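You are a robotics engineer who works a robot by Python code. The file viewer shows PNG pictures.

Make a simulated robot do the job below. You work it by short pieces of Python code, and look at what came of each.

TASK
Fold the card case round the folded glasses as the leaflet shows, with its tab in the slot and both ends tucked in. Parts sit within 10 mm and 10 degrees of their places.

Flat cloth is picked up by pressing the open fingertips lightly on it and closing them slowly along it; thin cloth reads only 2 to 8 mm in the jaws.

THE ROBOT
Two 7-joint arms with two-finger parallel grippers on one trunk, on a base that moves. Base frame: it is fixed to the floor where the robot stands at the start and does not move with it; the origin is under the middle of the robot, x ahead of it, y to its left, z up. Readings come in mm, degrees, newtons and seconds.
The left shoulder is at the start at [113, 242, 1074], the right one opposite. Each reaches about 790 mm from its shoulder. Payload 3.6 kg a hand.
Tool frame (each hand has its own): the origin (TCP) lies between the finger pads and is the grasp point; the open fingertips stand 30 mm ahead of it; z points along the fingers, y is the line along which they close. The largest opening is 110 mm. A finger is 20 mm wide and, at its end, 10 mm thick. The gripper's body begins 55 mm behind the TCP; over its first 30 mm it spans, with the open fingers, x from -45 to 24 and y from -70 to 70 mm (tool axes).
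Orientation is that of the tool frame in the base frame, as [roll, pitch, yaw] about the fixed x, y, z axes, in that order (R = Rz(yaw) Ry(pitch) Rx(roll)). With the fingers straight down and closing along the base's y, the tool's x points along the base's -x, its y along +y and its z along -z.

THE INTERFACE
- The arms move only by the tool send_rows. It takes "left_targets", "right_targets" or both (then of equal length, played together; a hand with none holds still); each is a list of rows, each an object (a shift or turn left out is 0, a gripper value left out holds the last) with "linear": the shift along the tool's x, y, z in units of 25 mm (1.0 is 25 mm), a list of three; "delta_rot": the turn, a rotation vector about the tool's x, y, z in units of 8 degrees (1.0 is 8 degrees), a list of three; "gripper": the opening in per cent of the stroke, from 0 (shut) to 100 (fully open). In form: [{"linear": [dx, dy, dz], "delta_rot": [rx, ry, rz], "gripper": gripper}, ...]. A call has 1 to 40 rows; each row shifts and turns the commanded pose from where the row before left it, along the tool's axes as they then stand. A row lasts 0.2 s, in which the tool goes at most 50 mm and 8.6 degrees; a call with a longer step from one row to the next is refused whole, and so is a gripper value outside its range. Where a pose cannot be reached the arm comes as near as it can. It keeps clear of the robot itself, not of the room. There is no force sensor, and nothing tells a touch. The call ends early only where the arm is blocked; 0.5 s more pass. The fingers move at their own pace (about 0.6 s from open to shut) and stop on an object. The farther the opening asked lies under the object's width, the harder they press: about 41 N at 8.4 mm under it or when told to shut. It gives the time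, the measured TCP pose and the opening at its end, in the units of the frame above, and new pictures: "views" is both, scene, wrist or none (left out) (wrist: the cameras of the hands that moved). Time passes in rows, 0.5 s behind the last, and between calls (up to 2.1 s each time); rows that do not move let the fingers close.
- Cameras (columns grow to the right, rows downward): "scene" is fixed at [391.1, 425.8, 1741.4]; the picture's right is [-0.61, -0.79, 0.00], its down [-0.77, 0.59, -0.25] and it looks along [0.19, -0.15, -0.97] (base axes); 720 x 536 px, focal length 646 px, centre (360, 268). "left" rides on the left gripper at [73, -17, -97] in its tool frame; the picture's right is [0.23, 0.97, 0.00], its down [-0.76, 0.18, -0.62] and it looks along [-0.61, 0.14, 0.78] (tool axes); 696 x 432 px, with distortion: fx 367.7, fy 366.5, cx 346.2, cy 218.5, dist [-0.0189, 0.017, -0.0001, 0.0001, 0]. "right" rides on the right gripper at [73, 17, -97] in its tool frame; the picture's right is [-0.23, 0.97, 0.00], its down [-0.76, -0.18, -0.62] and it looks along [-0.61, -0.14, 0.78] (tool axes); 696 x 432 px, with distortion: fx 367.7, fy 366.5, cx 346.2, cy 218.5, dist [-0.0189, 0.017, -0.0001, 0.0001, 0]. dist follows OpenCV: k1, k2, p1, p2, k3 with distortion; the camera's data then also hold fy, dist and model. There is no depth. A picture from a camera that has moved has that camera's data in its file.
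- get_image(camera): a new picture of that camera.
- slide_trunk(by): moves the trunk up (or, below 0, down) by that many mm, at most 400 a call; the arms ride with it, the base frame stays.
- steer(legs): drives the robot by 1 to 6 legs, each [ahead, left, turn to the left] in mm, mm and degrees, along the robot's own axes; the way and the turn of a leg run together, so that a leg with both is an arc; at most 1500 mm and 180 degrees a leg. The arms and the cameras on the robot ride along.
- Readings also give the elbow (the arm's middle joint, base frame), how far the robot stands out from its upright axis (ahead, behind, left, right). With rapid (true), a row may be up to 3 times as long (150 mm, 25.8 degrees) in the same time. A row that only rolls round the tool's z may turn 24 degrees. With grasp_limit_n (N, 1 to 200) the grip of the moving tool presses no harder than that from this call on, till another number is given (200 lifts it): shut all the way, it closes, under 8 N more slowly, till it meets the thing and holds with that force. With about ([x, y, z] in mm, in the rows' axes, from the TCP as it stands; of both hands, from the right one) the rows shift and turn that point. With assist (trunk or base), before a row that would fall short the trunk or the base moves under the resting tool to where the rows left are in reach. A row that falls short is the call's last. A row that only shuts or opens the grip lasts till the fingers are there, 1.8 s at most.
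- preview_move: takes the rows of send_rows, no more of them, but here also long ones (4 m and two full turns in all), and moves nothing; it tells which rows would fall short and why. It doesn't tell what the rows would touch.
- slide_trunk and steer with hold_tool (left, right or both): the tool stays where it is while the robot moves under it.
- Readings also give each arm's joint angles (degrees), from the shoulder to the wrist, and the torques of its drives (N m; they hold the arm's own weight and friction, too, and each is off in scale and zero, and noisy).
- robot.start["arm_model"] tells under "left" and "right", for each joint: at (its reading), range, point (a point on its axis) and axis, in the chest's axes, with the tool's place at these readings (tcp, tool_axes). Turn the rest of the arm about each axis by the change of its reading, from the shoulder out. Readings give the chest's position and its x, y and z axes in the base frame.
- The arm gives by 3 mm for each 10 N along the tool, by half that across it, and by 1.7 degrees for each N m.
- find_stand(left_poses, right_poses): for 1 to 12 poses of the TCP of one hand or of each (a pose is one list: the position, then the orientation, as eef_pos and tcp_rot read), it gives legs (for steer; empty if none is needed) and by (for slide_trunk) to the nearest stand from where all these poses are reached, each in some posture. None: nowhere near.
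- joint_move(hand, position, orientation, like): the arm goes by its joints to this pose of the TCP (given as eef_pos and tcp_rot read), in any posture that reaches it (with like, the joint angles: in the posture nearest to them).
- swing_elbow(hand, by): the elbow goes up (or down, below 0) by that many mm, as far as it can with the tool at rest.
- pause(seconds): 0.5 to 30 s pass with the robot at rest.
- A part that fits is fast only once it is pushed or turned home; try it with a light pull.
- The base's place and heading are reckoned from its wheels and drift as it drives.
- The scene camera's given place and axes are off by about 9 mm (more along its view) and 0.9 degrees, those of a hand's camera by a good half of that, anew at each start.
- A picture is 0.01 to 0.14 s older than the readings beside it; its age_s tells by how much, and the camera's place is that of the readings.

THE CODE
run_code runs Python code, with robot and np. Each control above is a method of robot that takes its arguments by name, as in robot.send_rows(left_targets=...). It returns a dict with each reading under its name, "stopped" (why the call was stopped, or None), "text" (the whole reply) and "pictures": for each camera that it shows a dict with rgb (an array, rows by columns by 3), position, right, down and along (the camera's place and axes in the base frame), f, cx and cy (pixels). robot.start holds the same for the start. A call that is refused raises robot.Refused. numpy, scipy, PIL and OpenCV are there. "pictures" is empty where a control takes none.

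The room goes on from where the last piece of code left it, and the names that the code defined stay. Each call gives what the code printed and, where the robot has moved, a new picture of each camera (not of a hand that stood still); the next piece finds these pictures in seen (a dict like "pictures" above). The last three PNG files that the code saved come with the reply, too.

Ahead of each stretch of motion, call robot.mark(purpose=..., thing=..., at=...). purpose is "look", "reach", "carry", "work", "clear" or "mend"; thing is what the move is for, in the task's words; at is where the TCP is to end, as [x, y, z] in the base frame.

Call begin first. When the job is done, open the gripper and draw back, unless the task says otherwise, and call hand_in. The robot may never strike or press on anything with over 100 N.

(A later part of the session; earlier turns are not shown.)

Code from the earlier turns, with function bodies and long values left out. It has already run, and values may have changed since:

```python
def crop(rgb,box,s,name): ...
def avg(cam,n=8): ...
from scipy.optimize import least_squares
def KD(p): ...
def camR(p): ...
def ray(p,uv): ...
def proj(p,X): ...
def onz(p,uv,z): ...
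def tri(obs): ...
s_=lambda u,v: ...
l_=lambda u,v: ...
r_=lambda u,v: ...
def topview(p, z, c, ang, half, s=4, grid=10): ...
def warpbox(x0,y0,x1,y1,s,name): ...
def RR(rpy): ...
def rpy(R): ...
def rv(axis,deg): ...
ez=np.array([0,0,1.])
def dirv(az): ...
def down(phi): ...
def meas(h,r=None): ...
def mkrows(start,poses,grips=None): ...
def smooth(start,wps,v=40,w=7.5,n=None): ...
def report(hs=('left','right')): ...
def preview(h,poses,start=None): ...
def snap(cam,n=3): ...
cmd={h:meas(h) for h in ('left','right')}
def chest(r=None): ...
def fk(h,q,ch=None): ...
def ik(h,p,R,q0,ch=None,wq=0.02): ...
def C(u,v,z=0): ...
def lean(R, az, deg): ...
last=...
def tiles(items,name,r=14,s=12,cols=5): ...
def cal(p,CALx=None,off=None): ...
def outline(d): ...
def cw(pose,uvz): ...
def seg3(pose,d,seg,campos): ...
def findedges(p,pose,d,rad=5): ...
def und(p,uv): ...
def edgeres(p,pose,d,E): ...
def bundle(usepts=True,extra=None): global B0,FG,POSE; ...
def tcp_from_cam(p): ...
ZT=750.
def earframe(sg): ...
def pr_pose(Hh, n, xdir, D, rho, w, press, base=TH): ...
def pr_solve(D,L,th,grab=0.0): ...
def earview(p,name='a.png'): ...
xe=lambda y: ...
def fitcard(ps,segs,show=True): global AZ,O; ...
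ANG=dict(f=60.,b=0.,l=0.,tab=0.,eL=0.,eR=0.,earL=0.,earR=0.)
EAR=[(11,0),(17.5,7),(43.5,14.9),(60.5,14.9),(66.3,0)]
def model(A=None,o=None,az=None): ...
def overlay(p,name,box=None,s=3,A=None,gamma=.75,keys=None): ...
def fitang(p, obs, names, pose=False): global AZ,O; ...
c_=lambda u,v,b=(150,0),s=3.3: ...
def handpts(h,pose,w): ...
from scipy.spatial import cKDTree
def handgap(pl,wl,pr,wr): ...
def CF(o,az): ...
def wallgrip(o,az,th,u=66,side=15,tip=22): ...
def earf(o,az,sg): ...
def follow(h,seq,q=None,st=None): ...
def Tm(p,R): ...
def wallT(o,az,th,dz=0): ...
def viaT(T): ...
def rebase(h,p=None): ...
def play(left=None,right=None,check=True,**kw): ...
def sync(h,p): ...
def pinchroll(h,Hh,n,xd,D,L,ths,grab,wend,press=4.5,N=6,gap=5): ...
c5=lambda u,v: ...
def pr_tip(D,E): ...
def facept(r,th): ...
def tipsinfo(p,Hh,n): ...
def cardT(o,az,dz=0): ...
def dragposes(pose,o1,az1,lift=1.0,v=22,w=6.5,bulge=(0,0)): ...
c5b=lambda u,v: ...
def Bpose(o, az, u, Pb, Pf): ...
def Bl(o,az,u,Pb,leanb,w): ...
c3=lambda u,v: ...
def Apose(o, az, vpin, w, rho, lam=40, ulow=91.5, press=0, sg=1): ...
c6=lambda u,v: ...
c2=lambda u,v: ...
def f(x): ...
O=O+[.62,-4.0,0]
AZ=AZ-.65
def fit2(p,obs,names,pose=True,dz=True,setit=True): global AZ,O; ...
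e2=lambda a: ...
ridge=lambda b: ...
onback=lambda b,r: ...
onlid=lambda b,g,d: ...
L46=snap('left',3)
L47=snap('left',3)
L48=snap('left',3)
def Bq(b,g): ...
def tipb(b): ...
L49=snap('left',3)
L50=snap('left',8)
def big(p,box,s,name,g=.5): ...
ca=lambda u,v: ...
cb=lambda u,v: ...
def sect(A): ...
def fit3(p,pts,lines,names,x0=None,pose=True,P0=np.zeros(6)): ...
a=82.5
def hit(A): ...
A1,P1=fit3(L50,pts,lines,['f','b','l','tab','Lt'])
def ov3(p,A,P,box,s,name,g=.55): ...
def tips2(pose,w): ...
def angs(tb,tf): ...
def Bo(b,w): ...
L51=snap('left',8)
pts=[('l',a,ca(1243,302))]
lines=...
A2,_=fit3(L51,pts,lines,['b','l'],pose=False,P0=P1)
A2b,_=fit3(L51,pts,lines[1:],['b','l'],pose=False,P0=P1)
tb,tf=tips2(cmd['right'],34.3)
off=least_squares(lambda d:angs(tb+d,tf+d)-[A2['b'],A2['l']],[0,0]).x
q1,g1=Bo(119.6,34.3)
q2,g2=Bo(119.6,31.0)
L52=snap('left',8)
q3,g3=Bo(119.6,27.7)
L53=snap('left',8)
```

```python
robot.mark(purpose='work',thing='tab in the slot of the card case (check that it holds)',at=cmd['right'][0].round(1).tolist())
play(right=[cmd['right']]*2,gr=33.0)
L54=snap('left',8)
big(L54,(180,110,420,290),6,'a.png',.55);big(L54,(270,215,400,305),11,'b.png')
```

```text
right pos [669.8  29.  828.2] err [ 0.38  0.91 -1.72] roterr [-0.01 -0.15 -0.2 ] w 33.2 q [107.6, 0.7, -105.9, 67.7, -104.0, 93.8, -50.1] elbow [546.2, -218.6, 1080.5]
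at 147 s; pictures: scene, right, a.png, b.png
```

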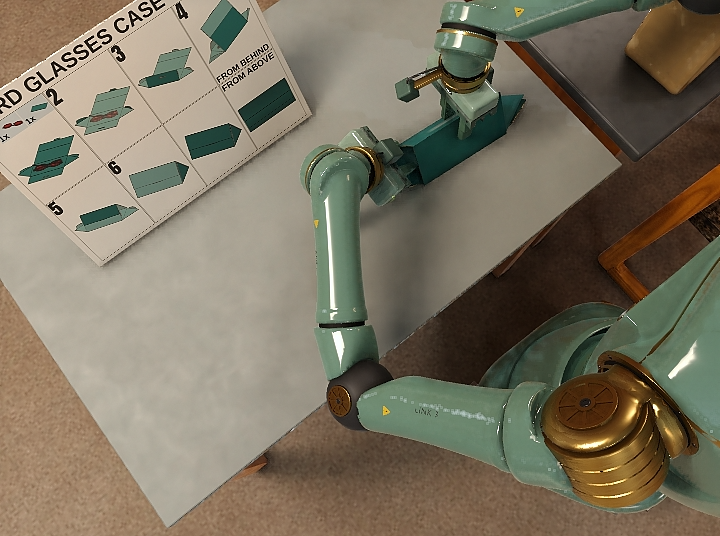

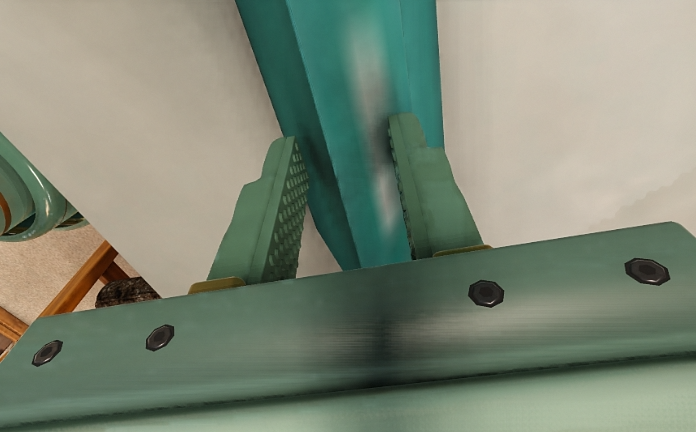

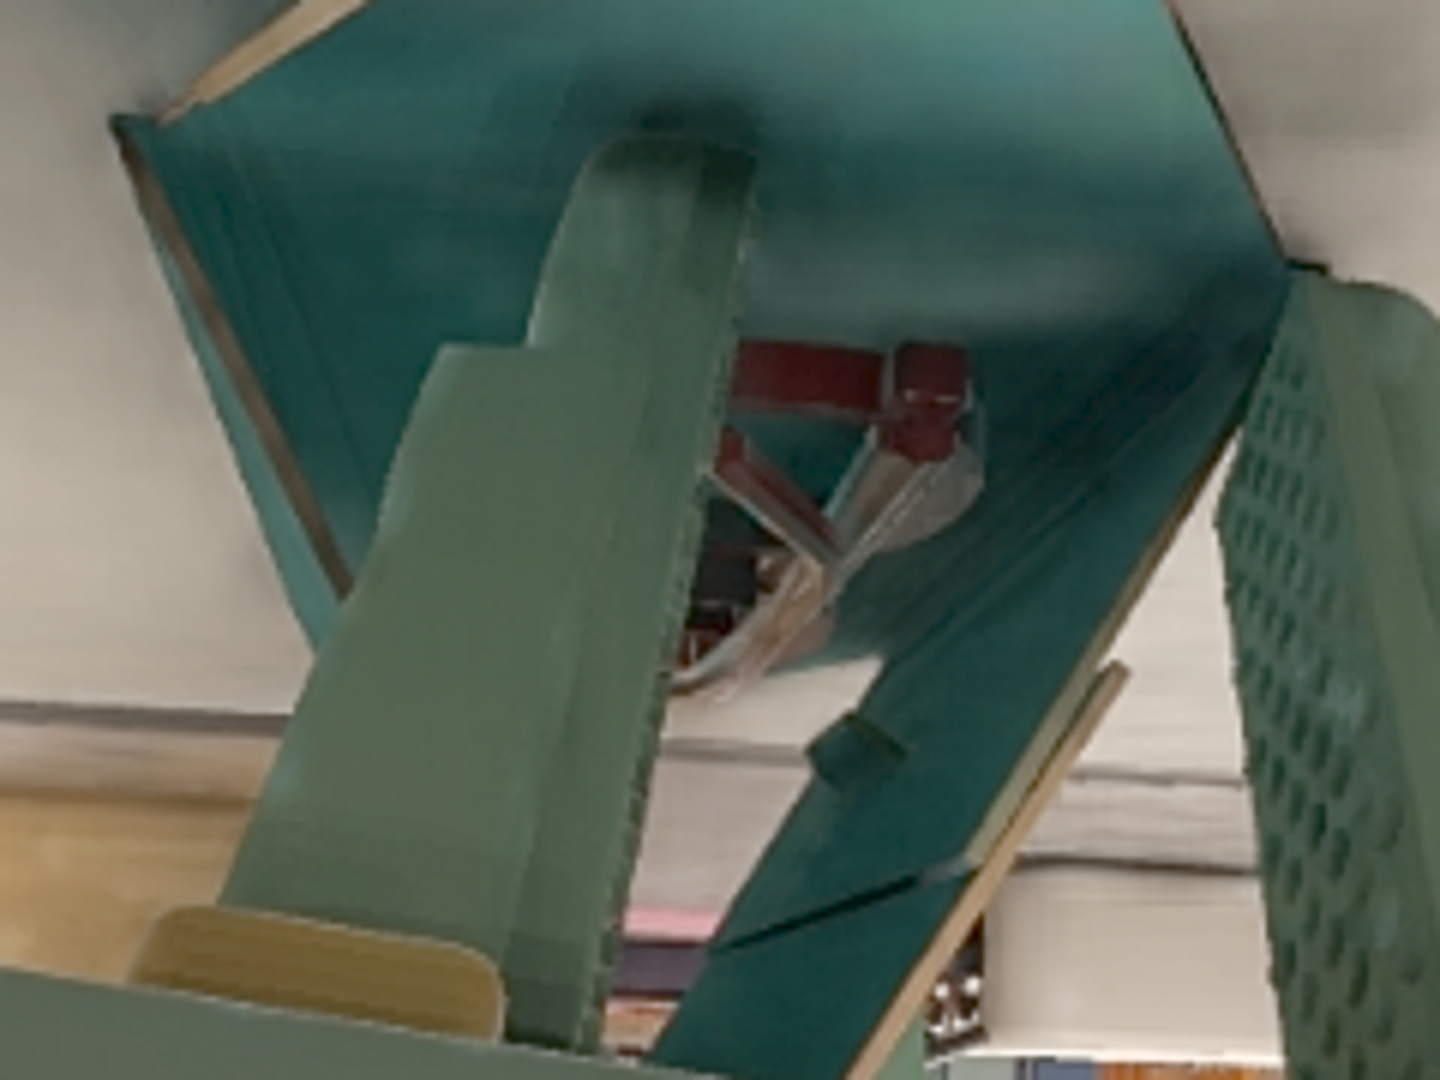

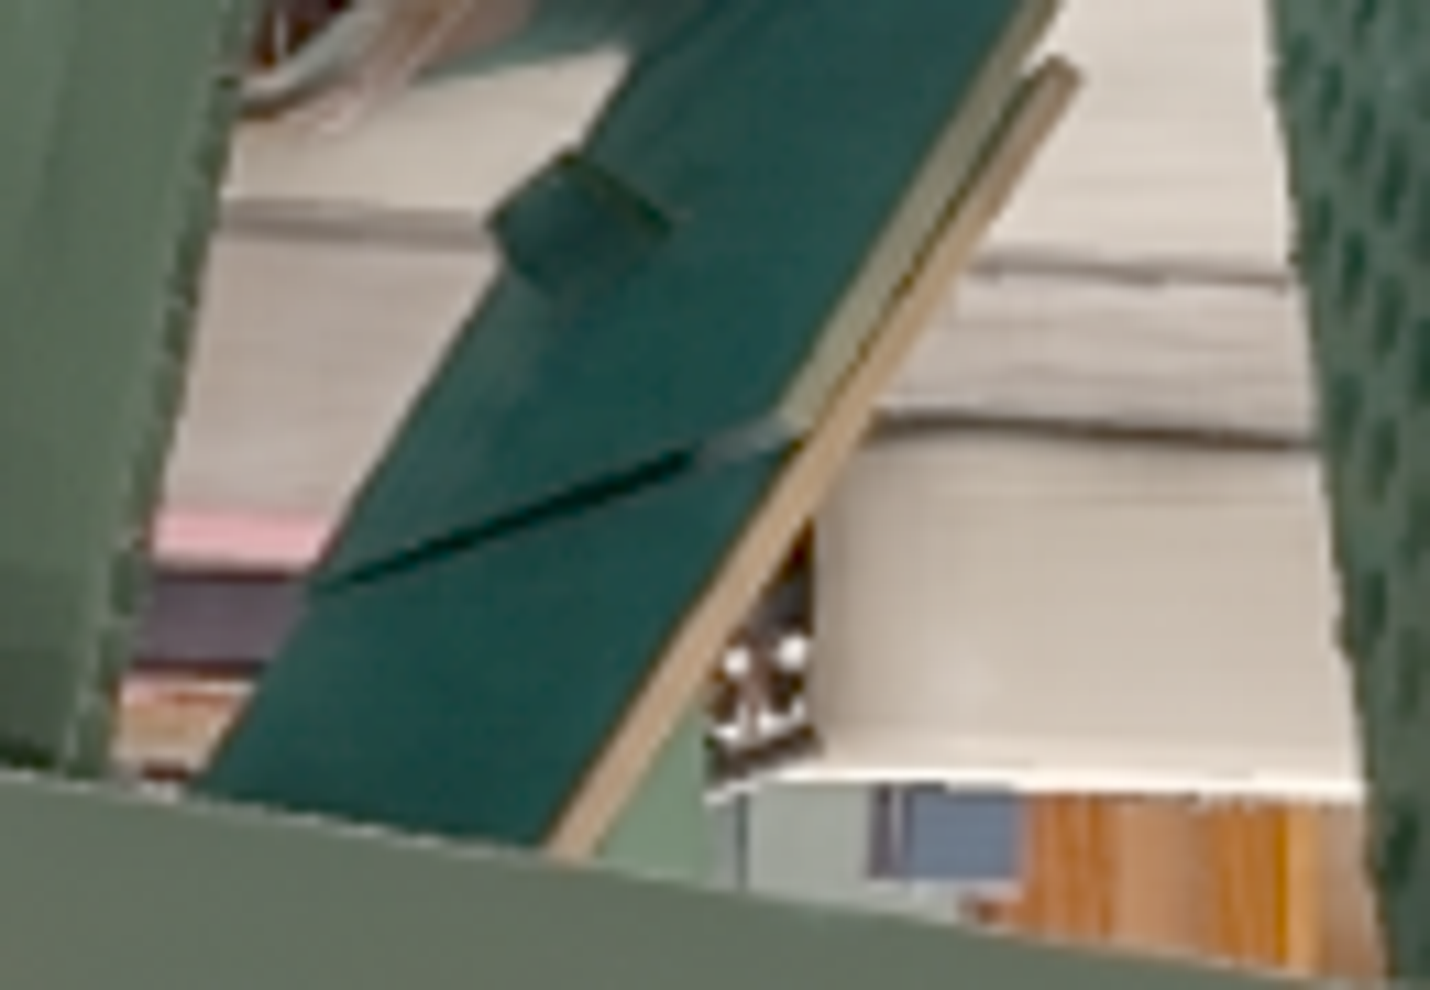

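```python
ANG.update(b=120.,l=120.,f=118.8)
# card pose from the mean of the resting left camera's readings
Ps=[L46,L47,L48,L49,L50,L51,L52,L53,L54];dp=np.mean([p['position'] for p in Ps],0)-np.array(L50['position']);print(dp,P1)
O=O+np.r_[(P1[:3]+dp)[:2],0];AZ=AZ+P1[5];print(O,AZ,'dz',(P1[:3]+dp)[2])
def EF(e):
    c,s=np.cos(np.radians(e)),np.sin(np.radians(e))
    return np.array([.864*c,-.503,.864*s]),np.array([.503*c,.864,.503*s]),np.array([s,0,-c])
EB=np.array([0,38,.6])
def earP(e,th,s,h):
    t,n,N=EF(e);c,sn=np.cos(np.radians(th)),np.sin(np.radians(th));return EB+s*t+h*(c*n-sn*N)+.6*(sn*n+c*N)
def hax(lam,lb,rho):
    # end frame (a outward, v, z): x to the outer tip corner, y to the back finger, A up the finger
    l,b,r=np.radians([lam,lb,rho]);A=np.array([np.sin(l)*np.cos(b),np.sin(b),np.cos(l)*np.cos(b)]);x=np.array([np.cos(l),0,-np.sin(l)]);y=np.cross(A,x)
    return np.cos(r)*x+np.sin(r)*y,np.cos(r)*y-np.sin(r)*x,A
def E2W(sg,P=None,d=None):
    M=np.array([dirv(AZ-90)*sg,dirv(AZ),ez]).T
    return M@d if d is not None else C(sg*82.5,0,0)+M@P
def Epose(sg,P,ori,w,finger=1,camout=True):
    x,y,A=hax(*ori);T=P-finger*w/2*y+9.6*x+30*A
    X=E2W(sg,d=x)*(1 if camout else -1);Z=-E2W(sg,d=A);return E2W(sg,T),np.array([X,np.cross(Z,X),Z]).T
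def plates(A):
    out={}
    for k,X in model(A).items():
        if k=='slot':continue
        X=np.array(X);P=[]
        for i in range(1,len(X)-1):
            n=int(max(np.linalg.norm(X[i]-X[0]),np.linalg.norm(X[i+1]-X[0]))/.8)+2;u,v=np.meshgrid(np.linspace(0,1,n),np.linspace(0,1,n));m=u+v<=1+1e-9
            P.append(X[0]+u[m][:,None]*(X[i]-X[0])+v[m][:,None]*(X[i+1]-X[0]))
        out[k]=np.vstack(P)
    return out
def boxd(P,lo,hi):
    d=np.maximum(lo-P,P-hi);return np.where(d.max(1)>0,np.linalg.norm(np.maximum(d,0),axis=1),d.max(1))
def clear(pose,w,A,sg):
    k='R' if sg>0 else 'L';PL=plates(A);p,R=pose;out={}
    sb=np.sign(R[:,1]@dirv(AZ))
    for nm,s in(('f1',sb),('f2',-sb)):
        for key in('ear'+k,'tri'+k,'back','lid','front'):
            Q=(PL[key]-p)@R*[1,s,1]
            out[nm+key[:3]]=round(float(min(boxd(Q,np.array([-9.6,w/2,8]),np.array([9.6,w/2+10,30])).min(),boxd(Q,np.array([-10,w/2,-55]),np.array([10,w/2+17,8])).min())-.6),1)
    H=handpts('left' if sg>0 else 'right',pose,w);out['tipz']=round(H['tip'][:,2].min()-ZT,1);out['camz']=round(min(H['cam'][:,2].min(),H['body'][:,2].min())-ZT)
    out['body']=round(float(cKDTree(np.vstack([PL['back'],PL['lid'],PL['tri'+k]])[::7]).query(np.vstack([H['body'],H['cam']]))[0].min()))
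    return out
sE,hE=51,8.
KEY=[(0,98,(10,20,-3),48),(10,100,(13,18,0),48),(20,101,(18,14,6),48),(30,102,(24,10,14),48),(40,104,(31,6,22),48),(50,106,(38,3,30),44),(60,110,(43,0,37),30),(62,112,(44,0,38),14.5),(74,112,(44,0,38),14.5)]
for e,th,ori,w in KEY:
    ps=Epose(1,earP(e,th,sE,hE),ori,w);print(e,clear(ps,w,{'eR':e,'earR':th},1),handgap(ps,w,meas('right'),30))
```

```text
[-0.1   0.22 -0.07] [-1.04 -1.31 -0.68  0.    0.22 -0.04]
[666.29  32.12 750.  ] 176.56132381073908 dz -0.7461656710932113
0 {'f1ear': 0.1, 'f1tri': 6.6, 'f1bac': 45.2, 'f1lid': 61.3, 'f1fro': 60.2, 'f2ear': 39.3, 'f2tri': 29.9, 'f2bac': 53.4, 'f2lid': 44.4, 'f2fro': 43.9, 'tipz': np.float64(2.1), 'camz': 66, 'body': 41} 15.2
10 {'f1ear': 0.1, 'f1tri': 5.0, 'f1bac': 41.7, 'f1lid': 57.2, 'f1fro': 56.1, 'f2ear': 38.6, 'f2tri': 29.8, 'f2bac': 56.5, 'f2lid': 45.0, 'f2fro': 45.2, 'tipz': np.float64(8.6), 'camz': 73, 'body': 49} 23.4
20 {'f1ear': 0.1, 'f1tri': 3.4, 'f1bac': 36.5, 'f1lid': 52.2, 'f1fro': 51.2, 'f2ear': 38.6, 'f2tri': 27.7, 'f2bac': 61.9, 'f2lid': 46.8, 'f2fro': 47.1, 'tipz': np.float64(14.5), 'camz': 81, 'body': 57} 35.3
30 {'f1ear': 0.1, 'f1tri': 2.5, 'f1bac': 30.4, 'f1lid': 46.7, 'f1fro': 45.8, 'f2ear': 36.3, 'f2tri': 25.1, 'f2bac': 66.2, 'f2lid': 47.7, 'f2fro': 48.0, 'tipz': np.float64(20.2), 'camz': 84, 'body': 64} 43.8
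40 {'f1ear': 0.1, 'f1tri': 1.8, 'f1bac': 23.8, 'f1lid': 40.8, 'f1fro': 40.1, 'f2ear': 35.9, 'f2tri': 23.4, 'f2bac': 66.9, 'f2lid': 45.9, 'f2fro': 45.9, 'tipz': np.float64(18.2), 'camz': 73, 'body': 69} 48.0
50 {'f1ear': 0.1, 'f1tri': 1.5, 'f1bac': 17.1, 'f1lid': 34.9, 'f1fro': 34.9, 'f2ear': 33.2, 'f2tri': 19.1, 'f2bac': 60.3, 'f2lid': 39.9, 'f2fro': 39.8, 'tipz': np.float64(13.2), 'camz': 61, 'body': 65} 47.7
60 {'f1ear': 0.1, 'f1tri': 1.2, 'f1bac': 10.3, 'f1lid': 29.5, 'f1fro': 30.3, 'f2ear': 22.2, 'f2tri': 9.3, 'f2bac': 42.3, 'f2lid': 29.7, 'f2fro': 29.1, 'tipz': np.float64(14.6), 'camz': 50, 'body': 62} 42.1
62 {'f1ear': 0.0, 'f1tri': 1.0, 'f1bac': 8.9, 'f1lid': 28.5, 'f1fro': 29.4, 'f2ear': 7.5, 'f2tri': 0.4, 'f2bac': 26.6, 'f2lid': 26.9, 'f2fro': 25.9, 'tipz': np.float64(20.8), 'camz': 51, 'body': 62} 41.4
74 {'f1ear': 0.0, 'f1tri': 0.6, 'f1bac': 1.3, 'f1lid': 23.6, 'f1fro': 26.5, 'f2ear': 10.1, 'f2tri': -0.3, 'f2bac': 20.2, 'f2lid': 19.7, 'f2fro': 18.7, 'tipz': np.float64(22.7), 'camz': 53, 'body': 62} 35.3
at 147 s; pictures: none, as the robot has not moved
```

```python
ori0=(11,19,-3)
P0=earP(0,98,sE,hE)+[0,0,.3];n0=EF(0)[1]
pre=Epose(1,P0+15*n0,ori0,48);ab=Epose(1,P0+13*n0+[3,3,20],(16,14,-3),48)
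p,R=cmd['left'];w1=(p-24*R[:,2]+[3,0,2],R)
path=smooth(cmd['left'],[w1,ab,pre],v=14)
for ps in path[2::2]+[pre]: c=clear(ps,48,{'eR':0,'earR':50},1);print({k:v for k,v in c.items() if v<8},handgap(ps,48,meas('right'),30))
lift=[Epose(1,earP(e,th,sE,hE),o,w) for e,th,o,w in KEY]
preview('left',path+smooth(pre,lift,v=12))
```

```text
{} 41.7
{} 38.6
{} 31.9
{'f1ear': 5.1, 'tipz': np.float64(2.2)} 25.1
{'f1ear': 5.1, 'tipz': np.float64(2.2)} 25.1
every row is in reach
at 147 s; pictures: scene
```

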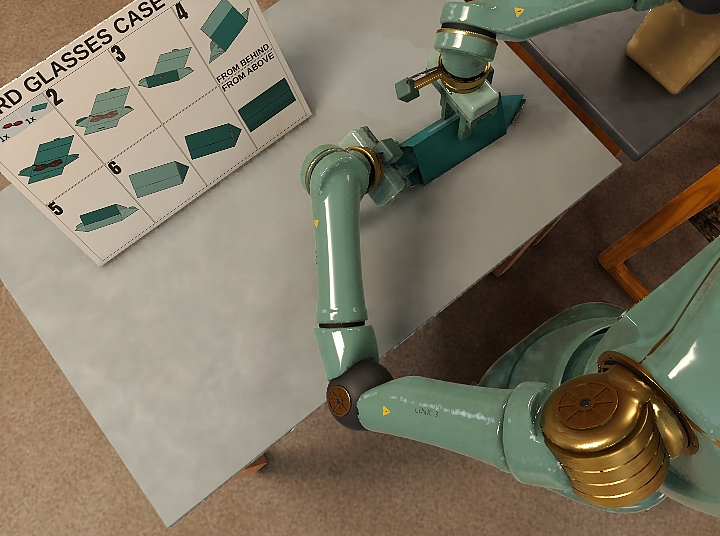

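```python
robot.mark(purpose='work',thing='card case (steady it by the roof)',at=cmd['right'][0].round(1).tolist())
play(right=[cmd['right']],gr=28.0)
pre=Epose(1,P0+16*n0+[0,0,2],ori0,48)
path=smooth(cmd['left'],[w1,ab,pre],v=14)
robot.mark(purpose='reach',thing='ear of the left-hand end of the card case',at=pre[0].round(1).tolist())
play(left=path,gl=[None,None,None,48])
L55=snap('left',4);overlay(L55,'a.png',s=2)
print(tcp_from_cam(L55)[0],meas('left')[0],cmd['left'][0])
```

```text
right pos [669.   29.3 830.2] err [-0.42  1.21  0.28] roterr [-0.11 -0.14  0.1 ] w 27.6 q [107.8, 0.7, -105.9, 67.7, -103.9, 94.0, -50.5] elbow [547.1, -217.4, 1083.2]
left pos [666.8 182.5 795.3] err [3.87 0.44 0.32] roterr [0.11 0.01 0.01] w 48.4 q [59.6, 41.8, -51.3, 111.3, 84.6, -102.1, -9.3] elbow [417.1, 432.3, 911.9]
[666.02 182.77 795.75] [666.8 182.5 795.3] [662.93 182.06 794.98]
at 150 s; pictures: scene, right, left, a.png
```

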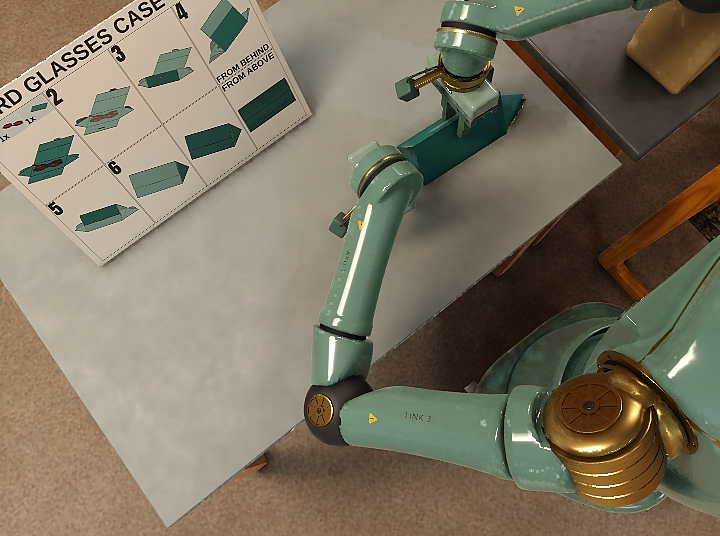

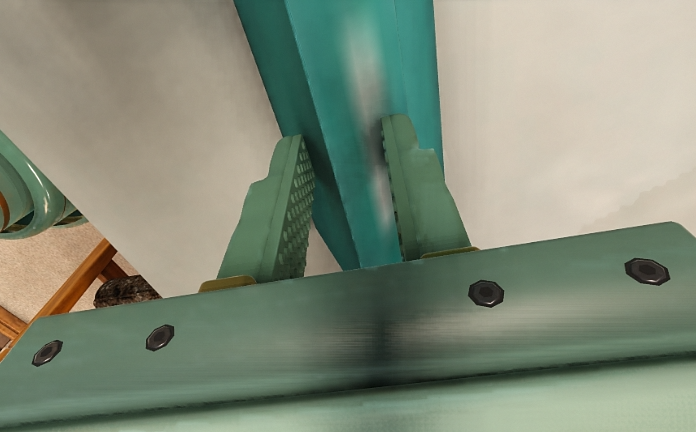

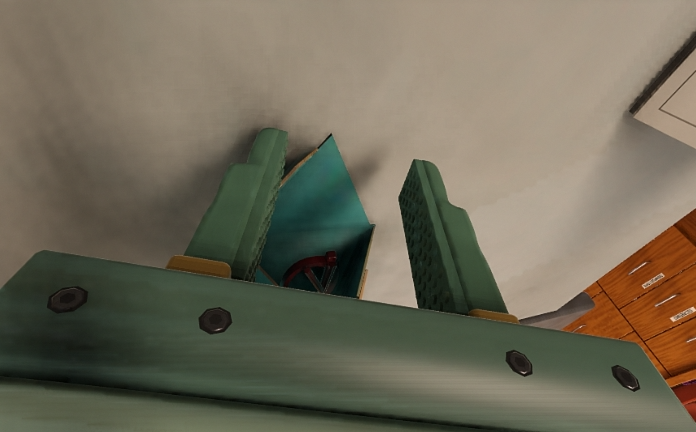

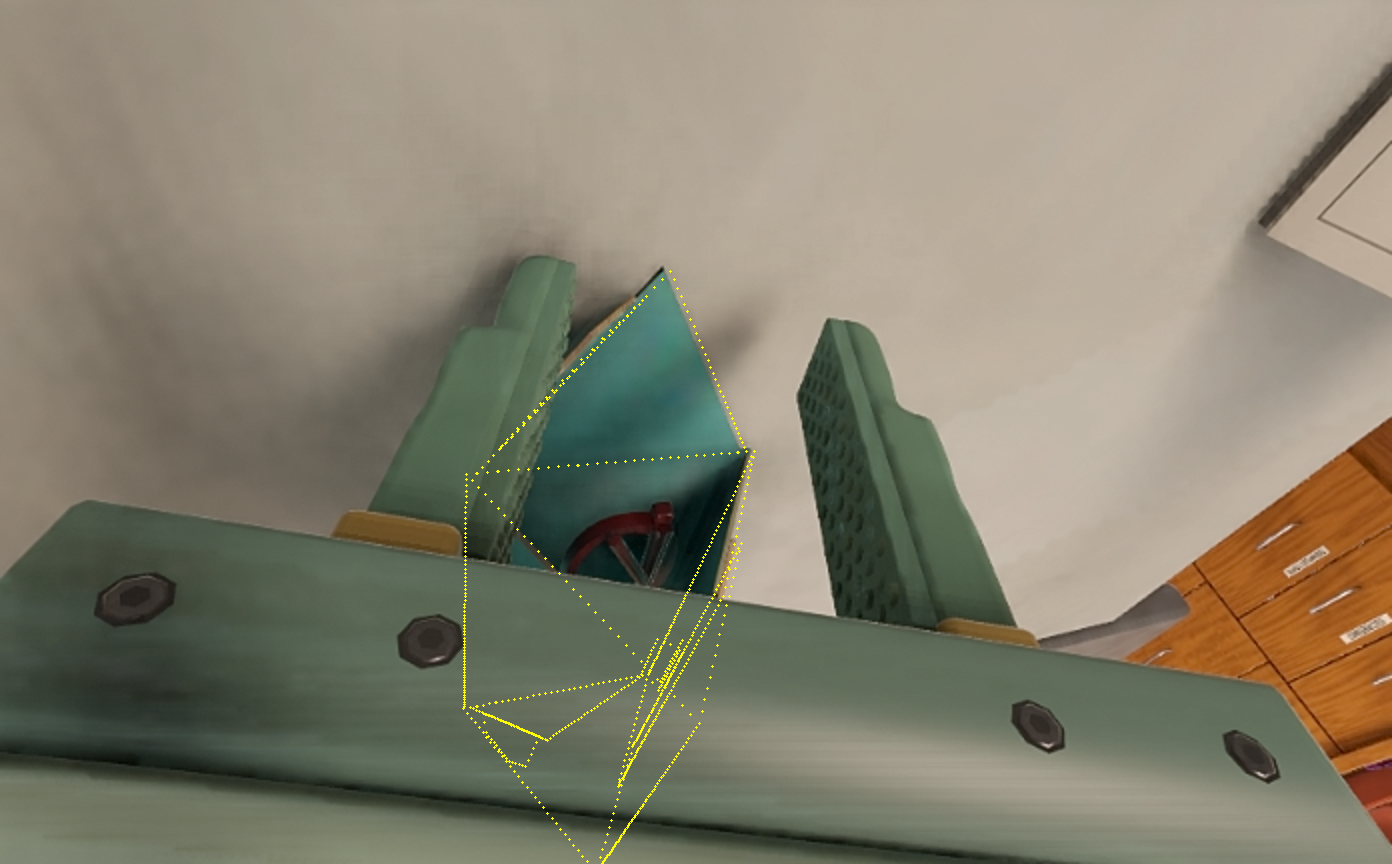

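```python
sync('left',L55);cmd['left']=(cmd['left'][0]+[.5,0,0],cmd['left'][1])
KE=np.array([0,10,20,30,40,50,60,74]);KO=np.array([(11,19,-3),(14,17,1),(19,14,8),(25,10,17),(32,6,26),(39,3,34),(44,0,40),(44,0,40)],float)
KT=np.array([98,100,101,102,104,106,108,110.])
oriE=lambda e:tuple(np.interp(e,KE,KO[:,i]) for i in range(3));thE=lambda e:float(np.interp(e,KE,KT))
es=[0,3,8,14,20,26,32,38,44,50,55,59,62,63];wsE=[48,48,48,48,44.6,41.2,37.9,34.5,31.2,27.9,24.5,21.2,17.8,14.5]
def liftrows(sg,camout=True):
    pre_=[Epose(sg,P0+d*n0+[0,0,z],ori0,48,camout=camout) for d,z in((11,.8),(7,.2),(3,0))]
    return pre_+[Epose(sg,earP(e,thE(e),sE,hE)+([0,0,.3] if e==0 else 0),oriE(e),w,camout=camout) for e,w in zip(es,wsE)]
LR=liftrows(1)
for ps,e,w in zip(LR[3:],es,wsE): c=clear(ps,w,{'eR':e,'earR':thE(e)},1);print(e,w,{k:float(v) for k,v in c.items() if v<8},handgap(ps,w,meas('right'),28))
print([round(np.linalg.norm(r['delta_rot'])*8,1) for r in mkrows(cmd['left'],LR)]);preview('left',LR)
```

```text
0 48 {'f1ear': 0.1, 'f1tri': 6.9, 'tipz': 2.2} 17.4
3 48 {'f1ear': 0.1, 'f1tri': 6.2, 'tipz': 3.9} 20.3
8 48 {'f1ear': 0.1, 'f1tri': 5.3, 'tipz': 7.1} 25.3
14 48 {'f1ear': 0.1, 'f1tri': 4.2} 32.8
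20 44.6 {'f1ear': 0.1, 'f1tri': 3.5} 38.9
26 41.2 {'f1ear': 0.1, 'f1tri': 2.9} 44.6
32 37.9 {'f1ear': 0.1, 'f1tri': 2.5} 48.0
38 34.5 {'f1ear': 0.1, 'f1tri': 2.2} 49.4
44 31.2 {'f1ear': 0.1, 'f1tri': 2.0} 49.4
50 27.9 {'f1ear': 0.1, 'f1tri': 1.9, 'f2tri': 7.1} 47.7
55 24.5 {'f1ear': 0.1, 'f1tri': 1.8, 'f2tri': 6.3} 44.8
59 21.2 {'f1ear': 0.1, 'f1tri': 1.9, 'f2tri': 4.8} 42.5
62 17.8 {'f1ear': 0.1, 'f1tri': 1.8, 'f2tri': 2.6} 40.8
63 14.5 {'f1ear': 0.1, 'f1tri': 1.7, 'f2ear': 7.3, 'f2tri': 0.6} 40.1
[np.float64(0.0), np.float64(0.0), np.float64(0.0), np.float64(0.0), np.float64(1.8), np.float64(3.0), np.float64(5.3), np.float64(6.0), np.float64(7.5), np.float64(7.5), np.float64(7.7), np.float64(7.1), np.float64(6.8), np.float64(4.3), np.float64(3.4), np.float64(0.8), np.float64(0.0)]
every row is in reach
at 150 s; pictures: scene
```

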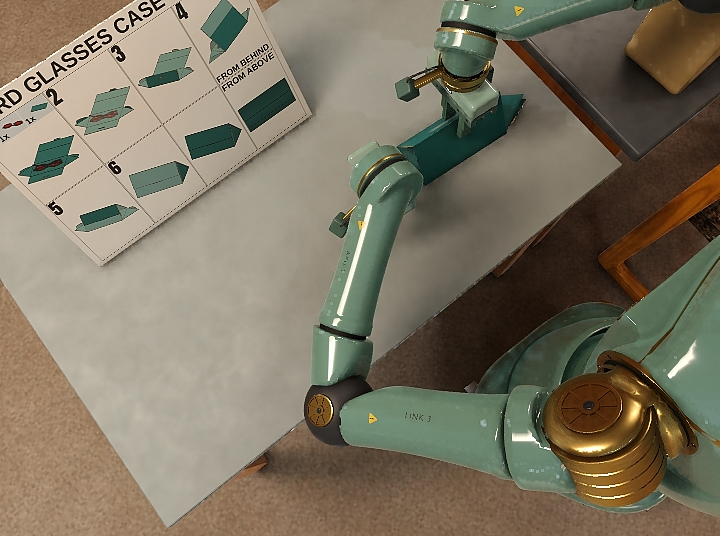

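```python
KT=np.array([95,96,97,98,99,101,105,110.])
path=[Epose(1,P0+d*n0+[0,0,z],ori0,48) for d,z in((11,.8),(7,.2),(3.5,0),(.8,0))]+[Epose(1,earP(e,thE(e),sE,hE),oriE(e),48) for e in (3,8,14,20)]
robot.mark(purpose='work',thing='left-hand end of the card case, by its ear',at=path[-1][0].round(1).tolist())
play(left=path)
ANG.update(eR=20.,earR=97.)
L56=snap('left',4);overlay(L56,'a.png',box=(210,90,440,310),s=5,keys=['triR','earR','floor'])
print(tcp_from_cam(L56)[0],meas('left')[0],cmd['left'][0])
```

```text
left pos [675.4 175.2 802.9] err [-2.04 -0.89  1.29] roterr [ 0.14  0.08 -0.19] w 48.4 q [60.1, 40.3, -47.3, 105.3, 94.1, -100.3, -4.4] elbow [423.2, 427.9, 910.4]
[674.69 175.61 802.39] [675.4 175.2 802.9] [677.44 176.09 801.61]
at 152 s; pictures: scene, left, a.png
```

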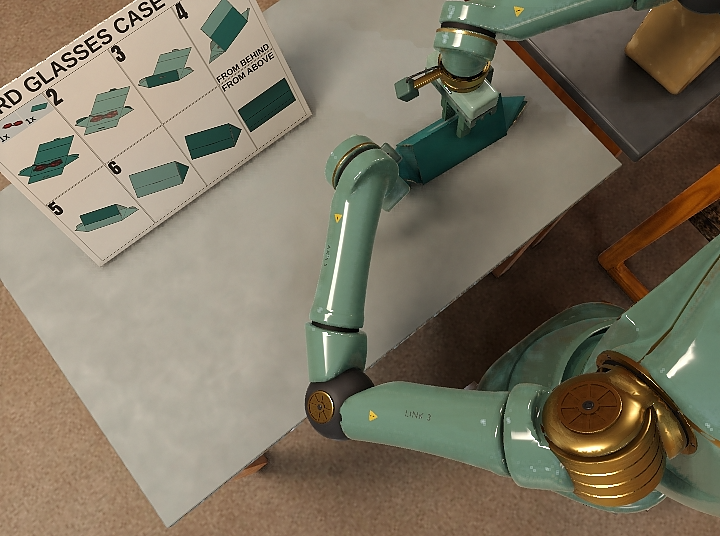

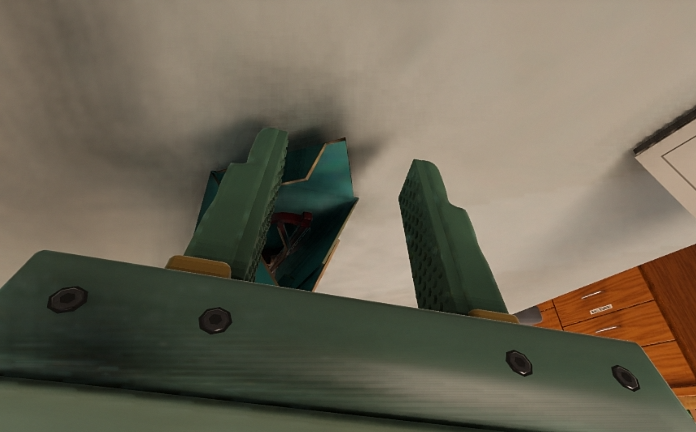

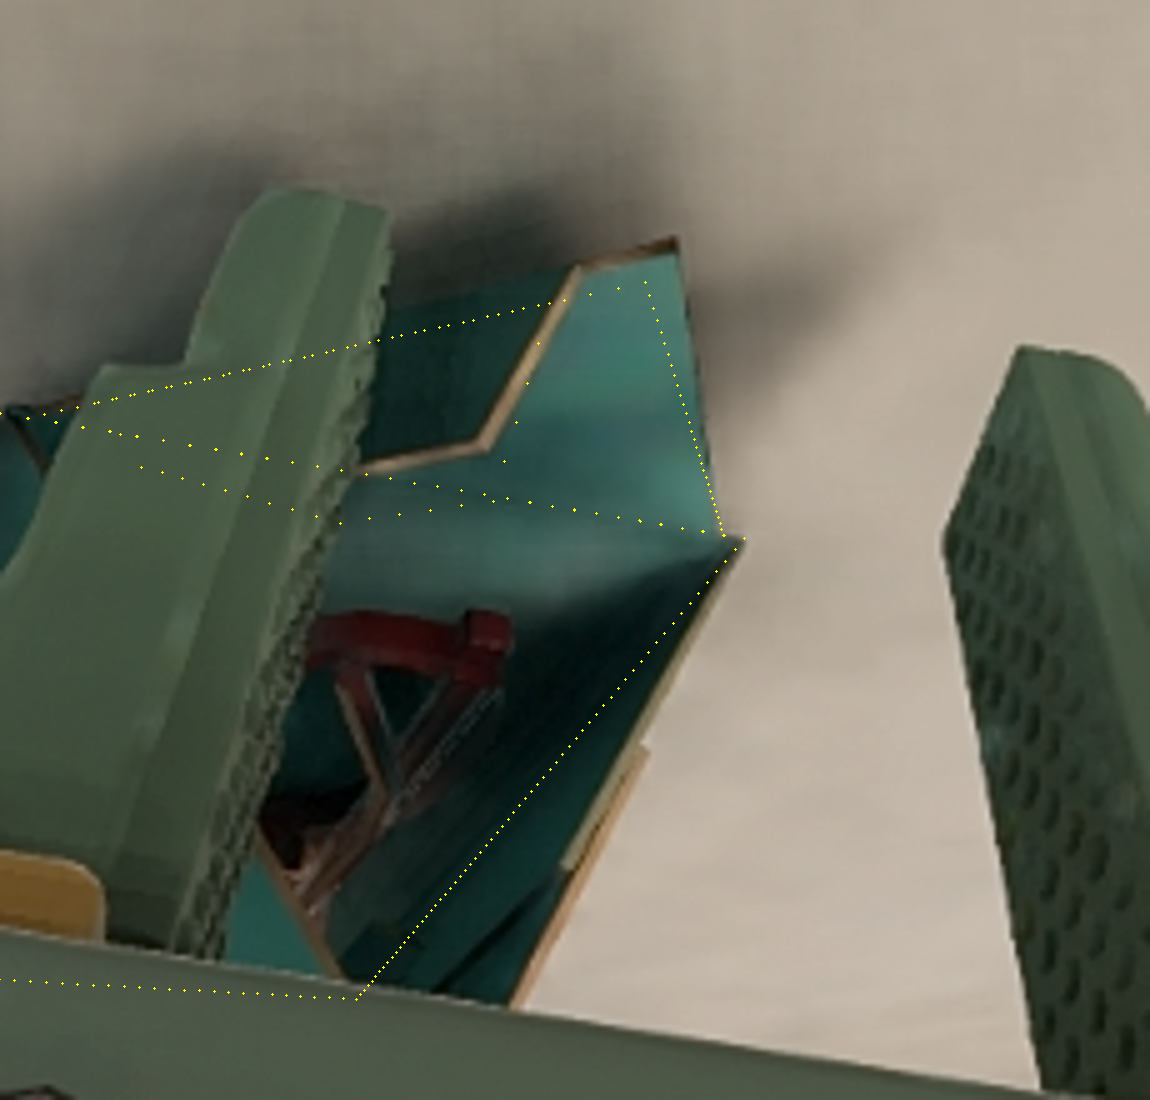

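```python
c5=lambda u,v:c_(u,v,(210,90),5)
print(EAR)
obs=[('triR',1,c5(677,243)),('triR',0,c5(722,535)),('floor',1,c5(743,540)),('floor',2,c5(8,410)),('earR',4,c5(578,270)),('earR',3,c5(484,445)),('lid',2,c5(643,748)),('front',2,c5(568,868))]
x=fit2(L56,obs,['eR','earR'],setit=False)
def cornerE(p,w,sg,d=np.zeros(3)):
    T,R=tcp_from_cam(p);sb=np.sign(R[:,1]@dirv(AZ));sx=np.sign(R[:,0]@dirv(AZ-90)*sg)
    X=T+sb*w/2*R[:,1]-9.6*sx*R[:,0]+30*R[:,2]-d-C(sg*82.5,0,0);return np.array([X@dirv(AZ-90)*sg,X@dirv(AZ),X[2]])
def inear(P,e,th):
    t,n,N=EF(e);c,sn=np.cos(np.radians(th)),np.sin(np.radians(th));Q=P-EB;return np.array([Q@t,Q@(c*n-sn*N),Q@(sn*n+c*N)-.6]).round(1)
Pc=cornerE(L56,48,1,np.array([x[2],x[3],x[5]]));print(Pc,earP(20,97,sE,hE),inear(Pc,x[0],x[1]))
```

```text
[(11, 0), (17.5, 7), (43.5, 14.9), (60.5, 14.9), (66.3, 0)]
{'eR': 17.1, 'earR': 79.5} d [-1.78 -1.35 -1.82 -1.75] res [-0.8  0.3 -0.6  0.1 -0.7 -0.1  0.6 -1.6 -0.3 -0.1  0.2 -0.2  1.   1.4  0.7  0.5 -0.  -0.  -0.  -0.5]
[666.29  32.12 750.  ] 176.56132381073908
[39.42 13.2  25.66] [38.49 12.02 23.14] [51.4 12.4 -1.6]
at 152 s; pictures: none, as the robot has not moved
```

```python
def fitE(p,obs,sg,w,contact=True,names=None):
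    k='R' if sg>0 else 'L';names=names or ['e'+k,'ear'+k];n=len(names)
    def f(x):
        A=dict(zip(names,x[:n]));M=model(A,O+x[n:n+3],AZ+x[n+3]);r=[proj(cal(p),M[kk][i])[0]-uv for kk,i,uv in obs]+[x[n:]*[.5,.5,.5,1.5]]
        if contact:
            t,nn,N=EF(x[0]);th=np.radians(x[1]);r.append([((cornerE(p,w,sg,x[n:n+3])-EB)@(np.sin(th)*nn+np.cos(th)*N)-.6)*1.5])
        return np.concatenate(r)
    s=least_squares(f,[ANG[q] for q in names]+[0,0,0,0]);x=s.x;Pc=cornerE(p,w,sg,x[n:n+3])
    print(dict(zip(names,x[:n].round(1).tolist())),'d',x[n:].round(1),'res',s.fun.round(1),'\ncorner',Pc.round(1),'s,h,gap',inear(Pc,x[0],x[1] if n>1 else 90));return x,Pc
x,Pc=fitE(L56,obs,1,48,contact=False);x,Pc=fitE(L56,obs,1,48)
T,R=tcp_from_cam(L56)
for s_ in(-1,1):
    print([((proj(cal(L56),T+s_*24*R[:,1]+xx*R[:,0]+30*R[:,2])[0]-[210,90])*5).round() for xx in(9.6,-9.6)])
big(L56,(250,115,360,200),12,'a.png',.6)
```

```text
{'eR': 17.1, 'earR': 80.1} d [-1.3 -1.1 -1.5 -1.5] res [-1.2  0.1 -0.1 -0.  -0.2 -0.3  0.6 -1.4 -0.8 -0.3 -0.   0.   1.4  1.4  1.   0.6 -0.6 -0.5 -0.8 -2.2] 
corner [39.1 13.7 25.4] s,h,gap [50.8 12.3 -1.3]
{'eR': 17.0, 'earR': 81.2} d [-0.9 -1.6 -1.8 -1.4] res [-1.5  0.1 -0.1 -0.  -0.2 -0.3  1.  -1.1 -1.  -0.3  0.4  0.2  1.5  1.3  1.1  0.4 -0.4 -0.8 -0.9 -2.1 -0.6] 
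corner [39.6 14.1 25.7] s,h,gap [51.1 12.6 -0.4]
[array([396., 221.]), array([364., 435.])]
[array([1007.,  352.]), array([931., 546.])]
at 152 s; pictures: a.png
```

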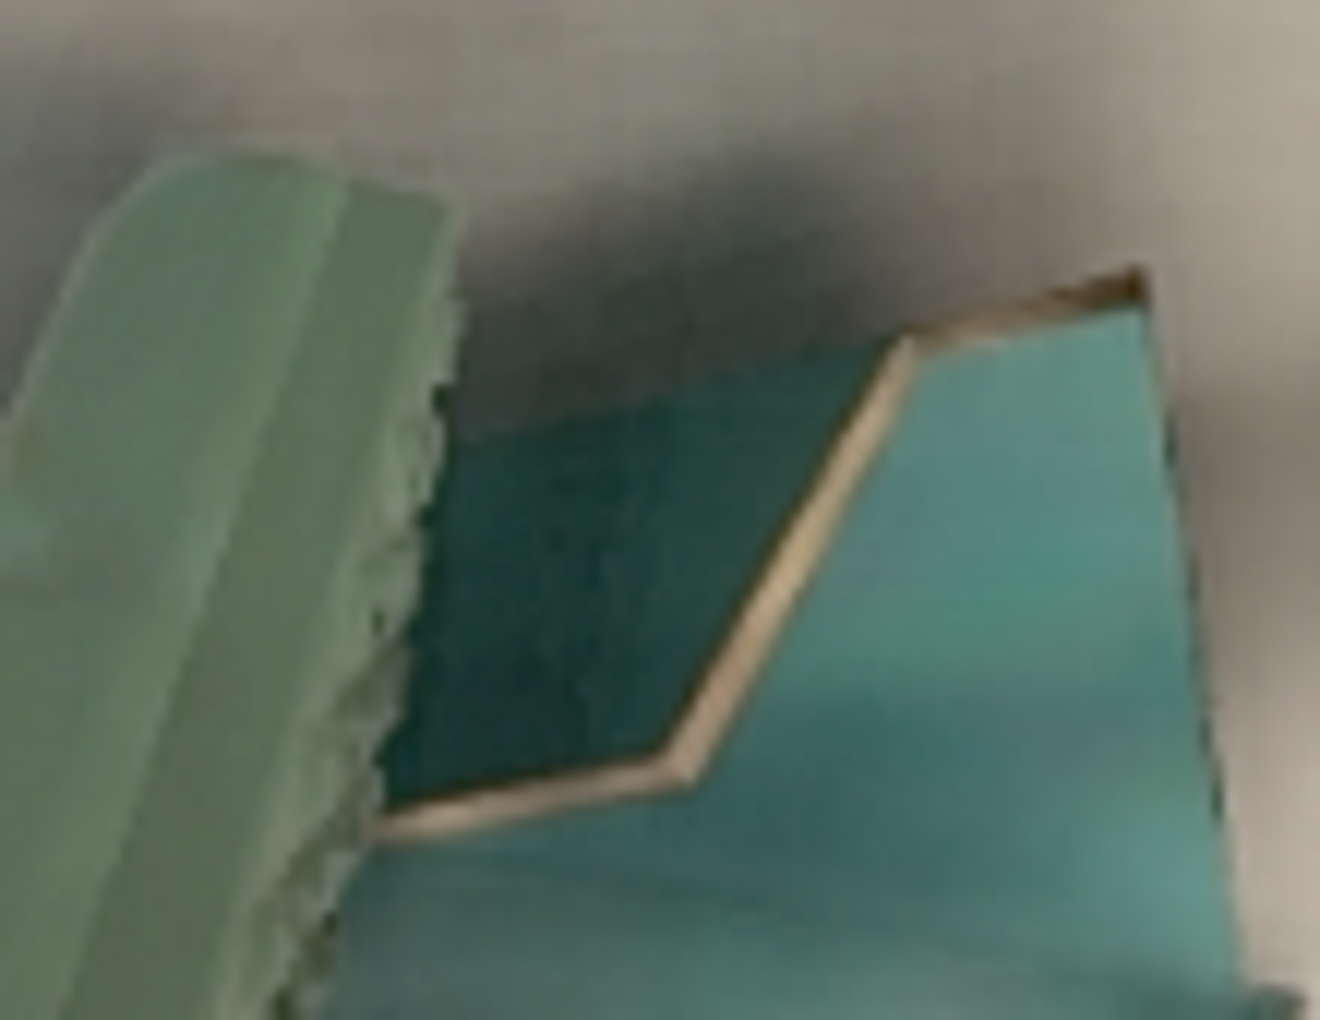

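```python
R56=snap('right',4);SC56=snap('scene',3)
overlay(R56,'a.png',box=(170,0,520,300),s=4,keys=['floor','back','lid','front'])
pc=proj(cal(SC56),C(0,0,0))[0]
overlay(SC56,'c.png',box=(int(pc[0])-90,int(pc[1])-80,int(pc[0])+100,int(pc[1])+80),s=6)
print(last['right_gripper_width'],meas('right')[0])
```

```text
28.2 [671.   27.8 829.7]
at 152 s; pictures: a.png, c.png
```

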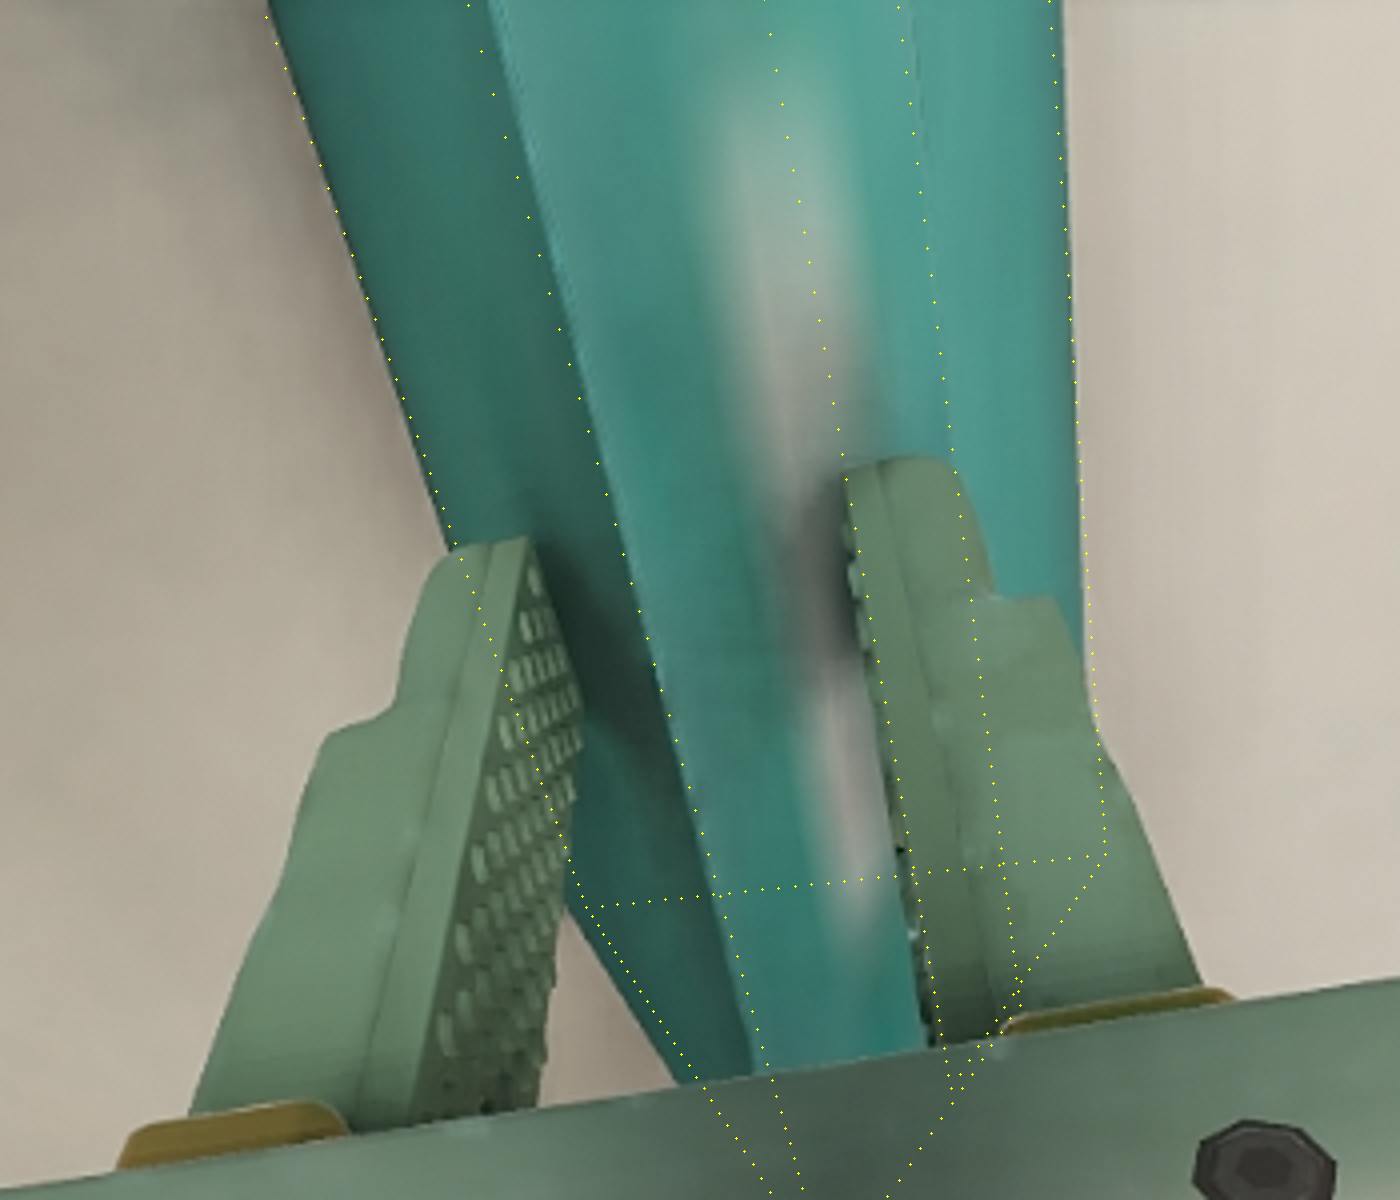

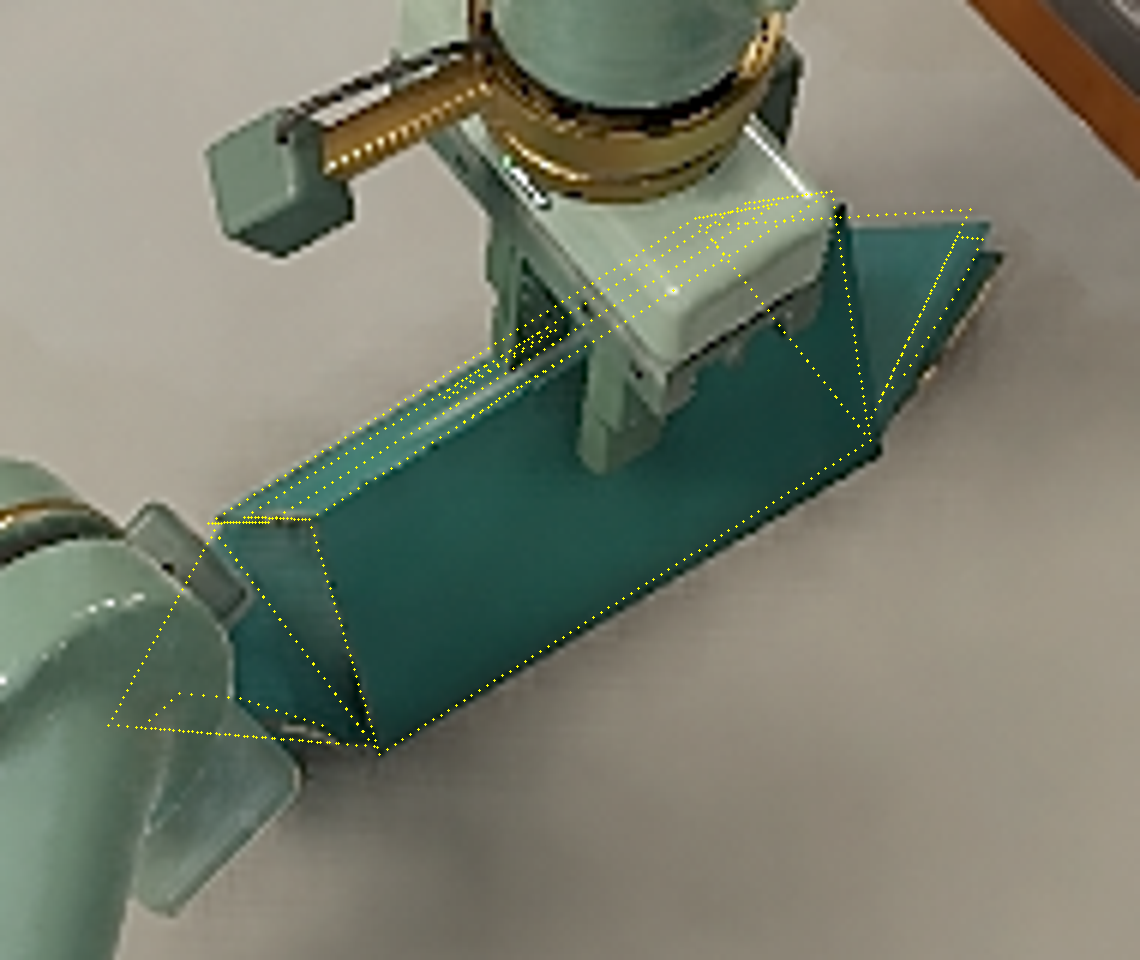

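```python
O=O+[x[2],x[3],0];AZ=AZ+x[5]
def cornerC(pose,w,sg):
    T,R=pose;sb=np.sign(R[:,1]@dirv(AZ));sx=np.sign(R[:,0]@dirv(AZ-90)*sg)
    X=T+sb*w/2*R[:,1]-9.6*sx*R[:,0]+30*R[:,2]-C(sg*82.5,0,0);return np.array([X@dirv(AZ-90)*sg,X@dirv(AZ),X[2]])
offE=Pc-cornerC(cmd['left'],48,1);print(offE)
es=[18,21,26,31,36,41,46,50,54,57,59,60,60];ths=[87,92,95,96,97,98,99,100,101,102,103,104,104]
eo=[20,23,27,31.5,36,40.5,45,49.5,54,58,60,60,60];wsE=[48,48,48,48,48,44.6,44.6,41.2,41.2,37.8,34.4,31,31]
path=[Epose(1,earP(e,th,sE,12.0)-offE,oriE(o),w) for e,th,o,w in zip(es,ths,eo,wsE)]
for e,th,o,w in list(zip(es,ths,eo,wsE))[4::2]: c=clear(Epose(1,earP(e,th,sE,12.),oriE(o),w),w,{'eR':e,'earR':th},1);print(e,w,{k:float(v) for k,v in c.items() if v<12})
p,R=cmd['right'];pr=(p-2*ez,R)
robot.mark(purpose='work',thing='left-hand end of the card case, by its ear',at=path[-1][0].round(1).tolist())
gl=[None]+[w if w!=w0 else None for w,w0 in zip(wsE[:-1],[48]+wsE[:-2])]
play(left=[cmd['left']]+path,right=[pr],gl=[None]+gl)
ANG.update(eR=60.,earR=104.)
L57=snap('left',4);overlay(L57,'a.png',box=(210,70,440,290),s=5,keys=['triR','earR','floor','back','lid'])
print(tcp_from_cam(L57)[0],meas('left')[0],cmd['left'][0])
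```

```text
[-0.22 -0.05  2.61]
36 48 {'f1ear': 0.0, 'f1tri': 4.7}
46 44.6 {'f1ear': 0.0, 'f1tri': 4.0}
54 41.2 {'f1ear': 0.0, 'f1tri': 3.9, 'f1bac': 11.2}
59 34.4 {'f1ear': 0.0, 'f1tri': 3.9, 'f1bac': 7.9, 'f2tri': 9.1}
60 31 {'f1ear': 0.0, 'f1tri': 3.6, 'f1bac': 7.2, 'f2tri': 6.9}
left pos [669.5 155.1 801.3] err [-1.89 -2.6   0.72] roterr [-0.15 -0.06 -0.22] w 30.7 q [58.6, 38.4, -43.6, 89.0, 122.0, -94.8, 5.8] elbow [424.4, 422.5, 902.6]
right pos [670.1  29.6 829.4] err [0.68 1.51 1.48] roterr [ 0.09 -0.15 -0.  ] w 28.3 q [107.8, 0.8, -105.9, 67.8, -103.9, 93.9, -50.3] elbow [546.1, -214.8, 1082.4]
[669.65 157.01 802.71] [669.5 155.1 801.3] [671.39 157.7  800.58]
at 155 s; pictures: scene, left, a.png
```

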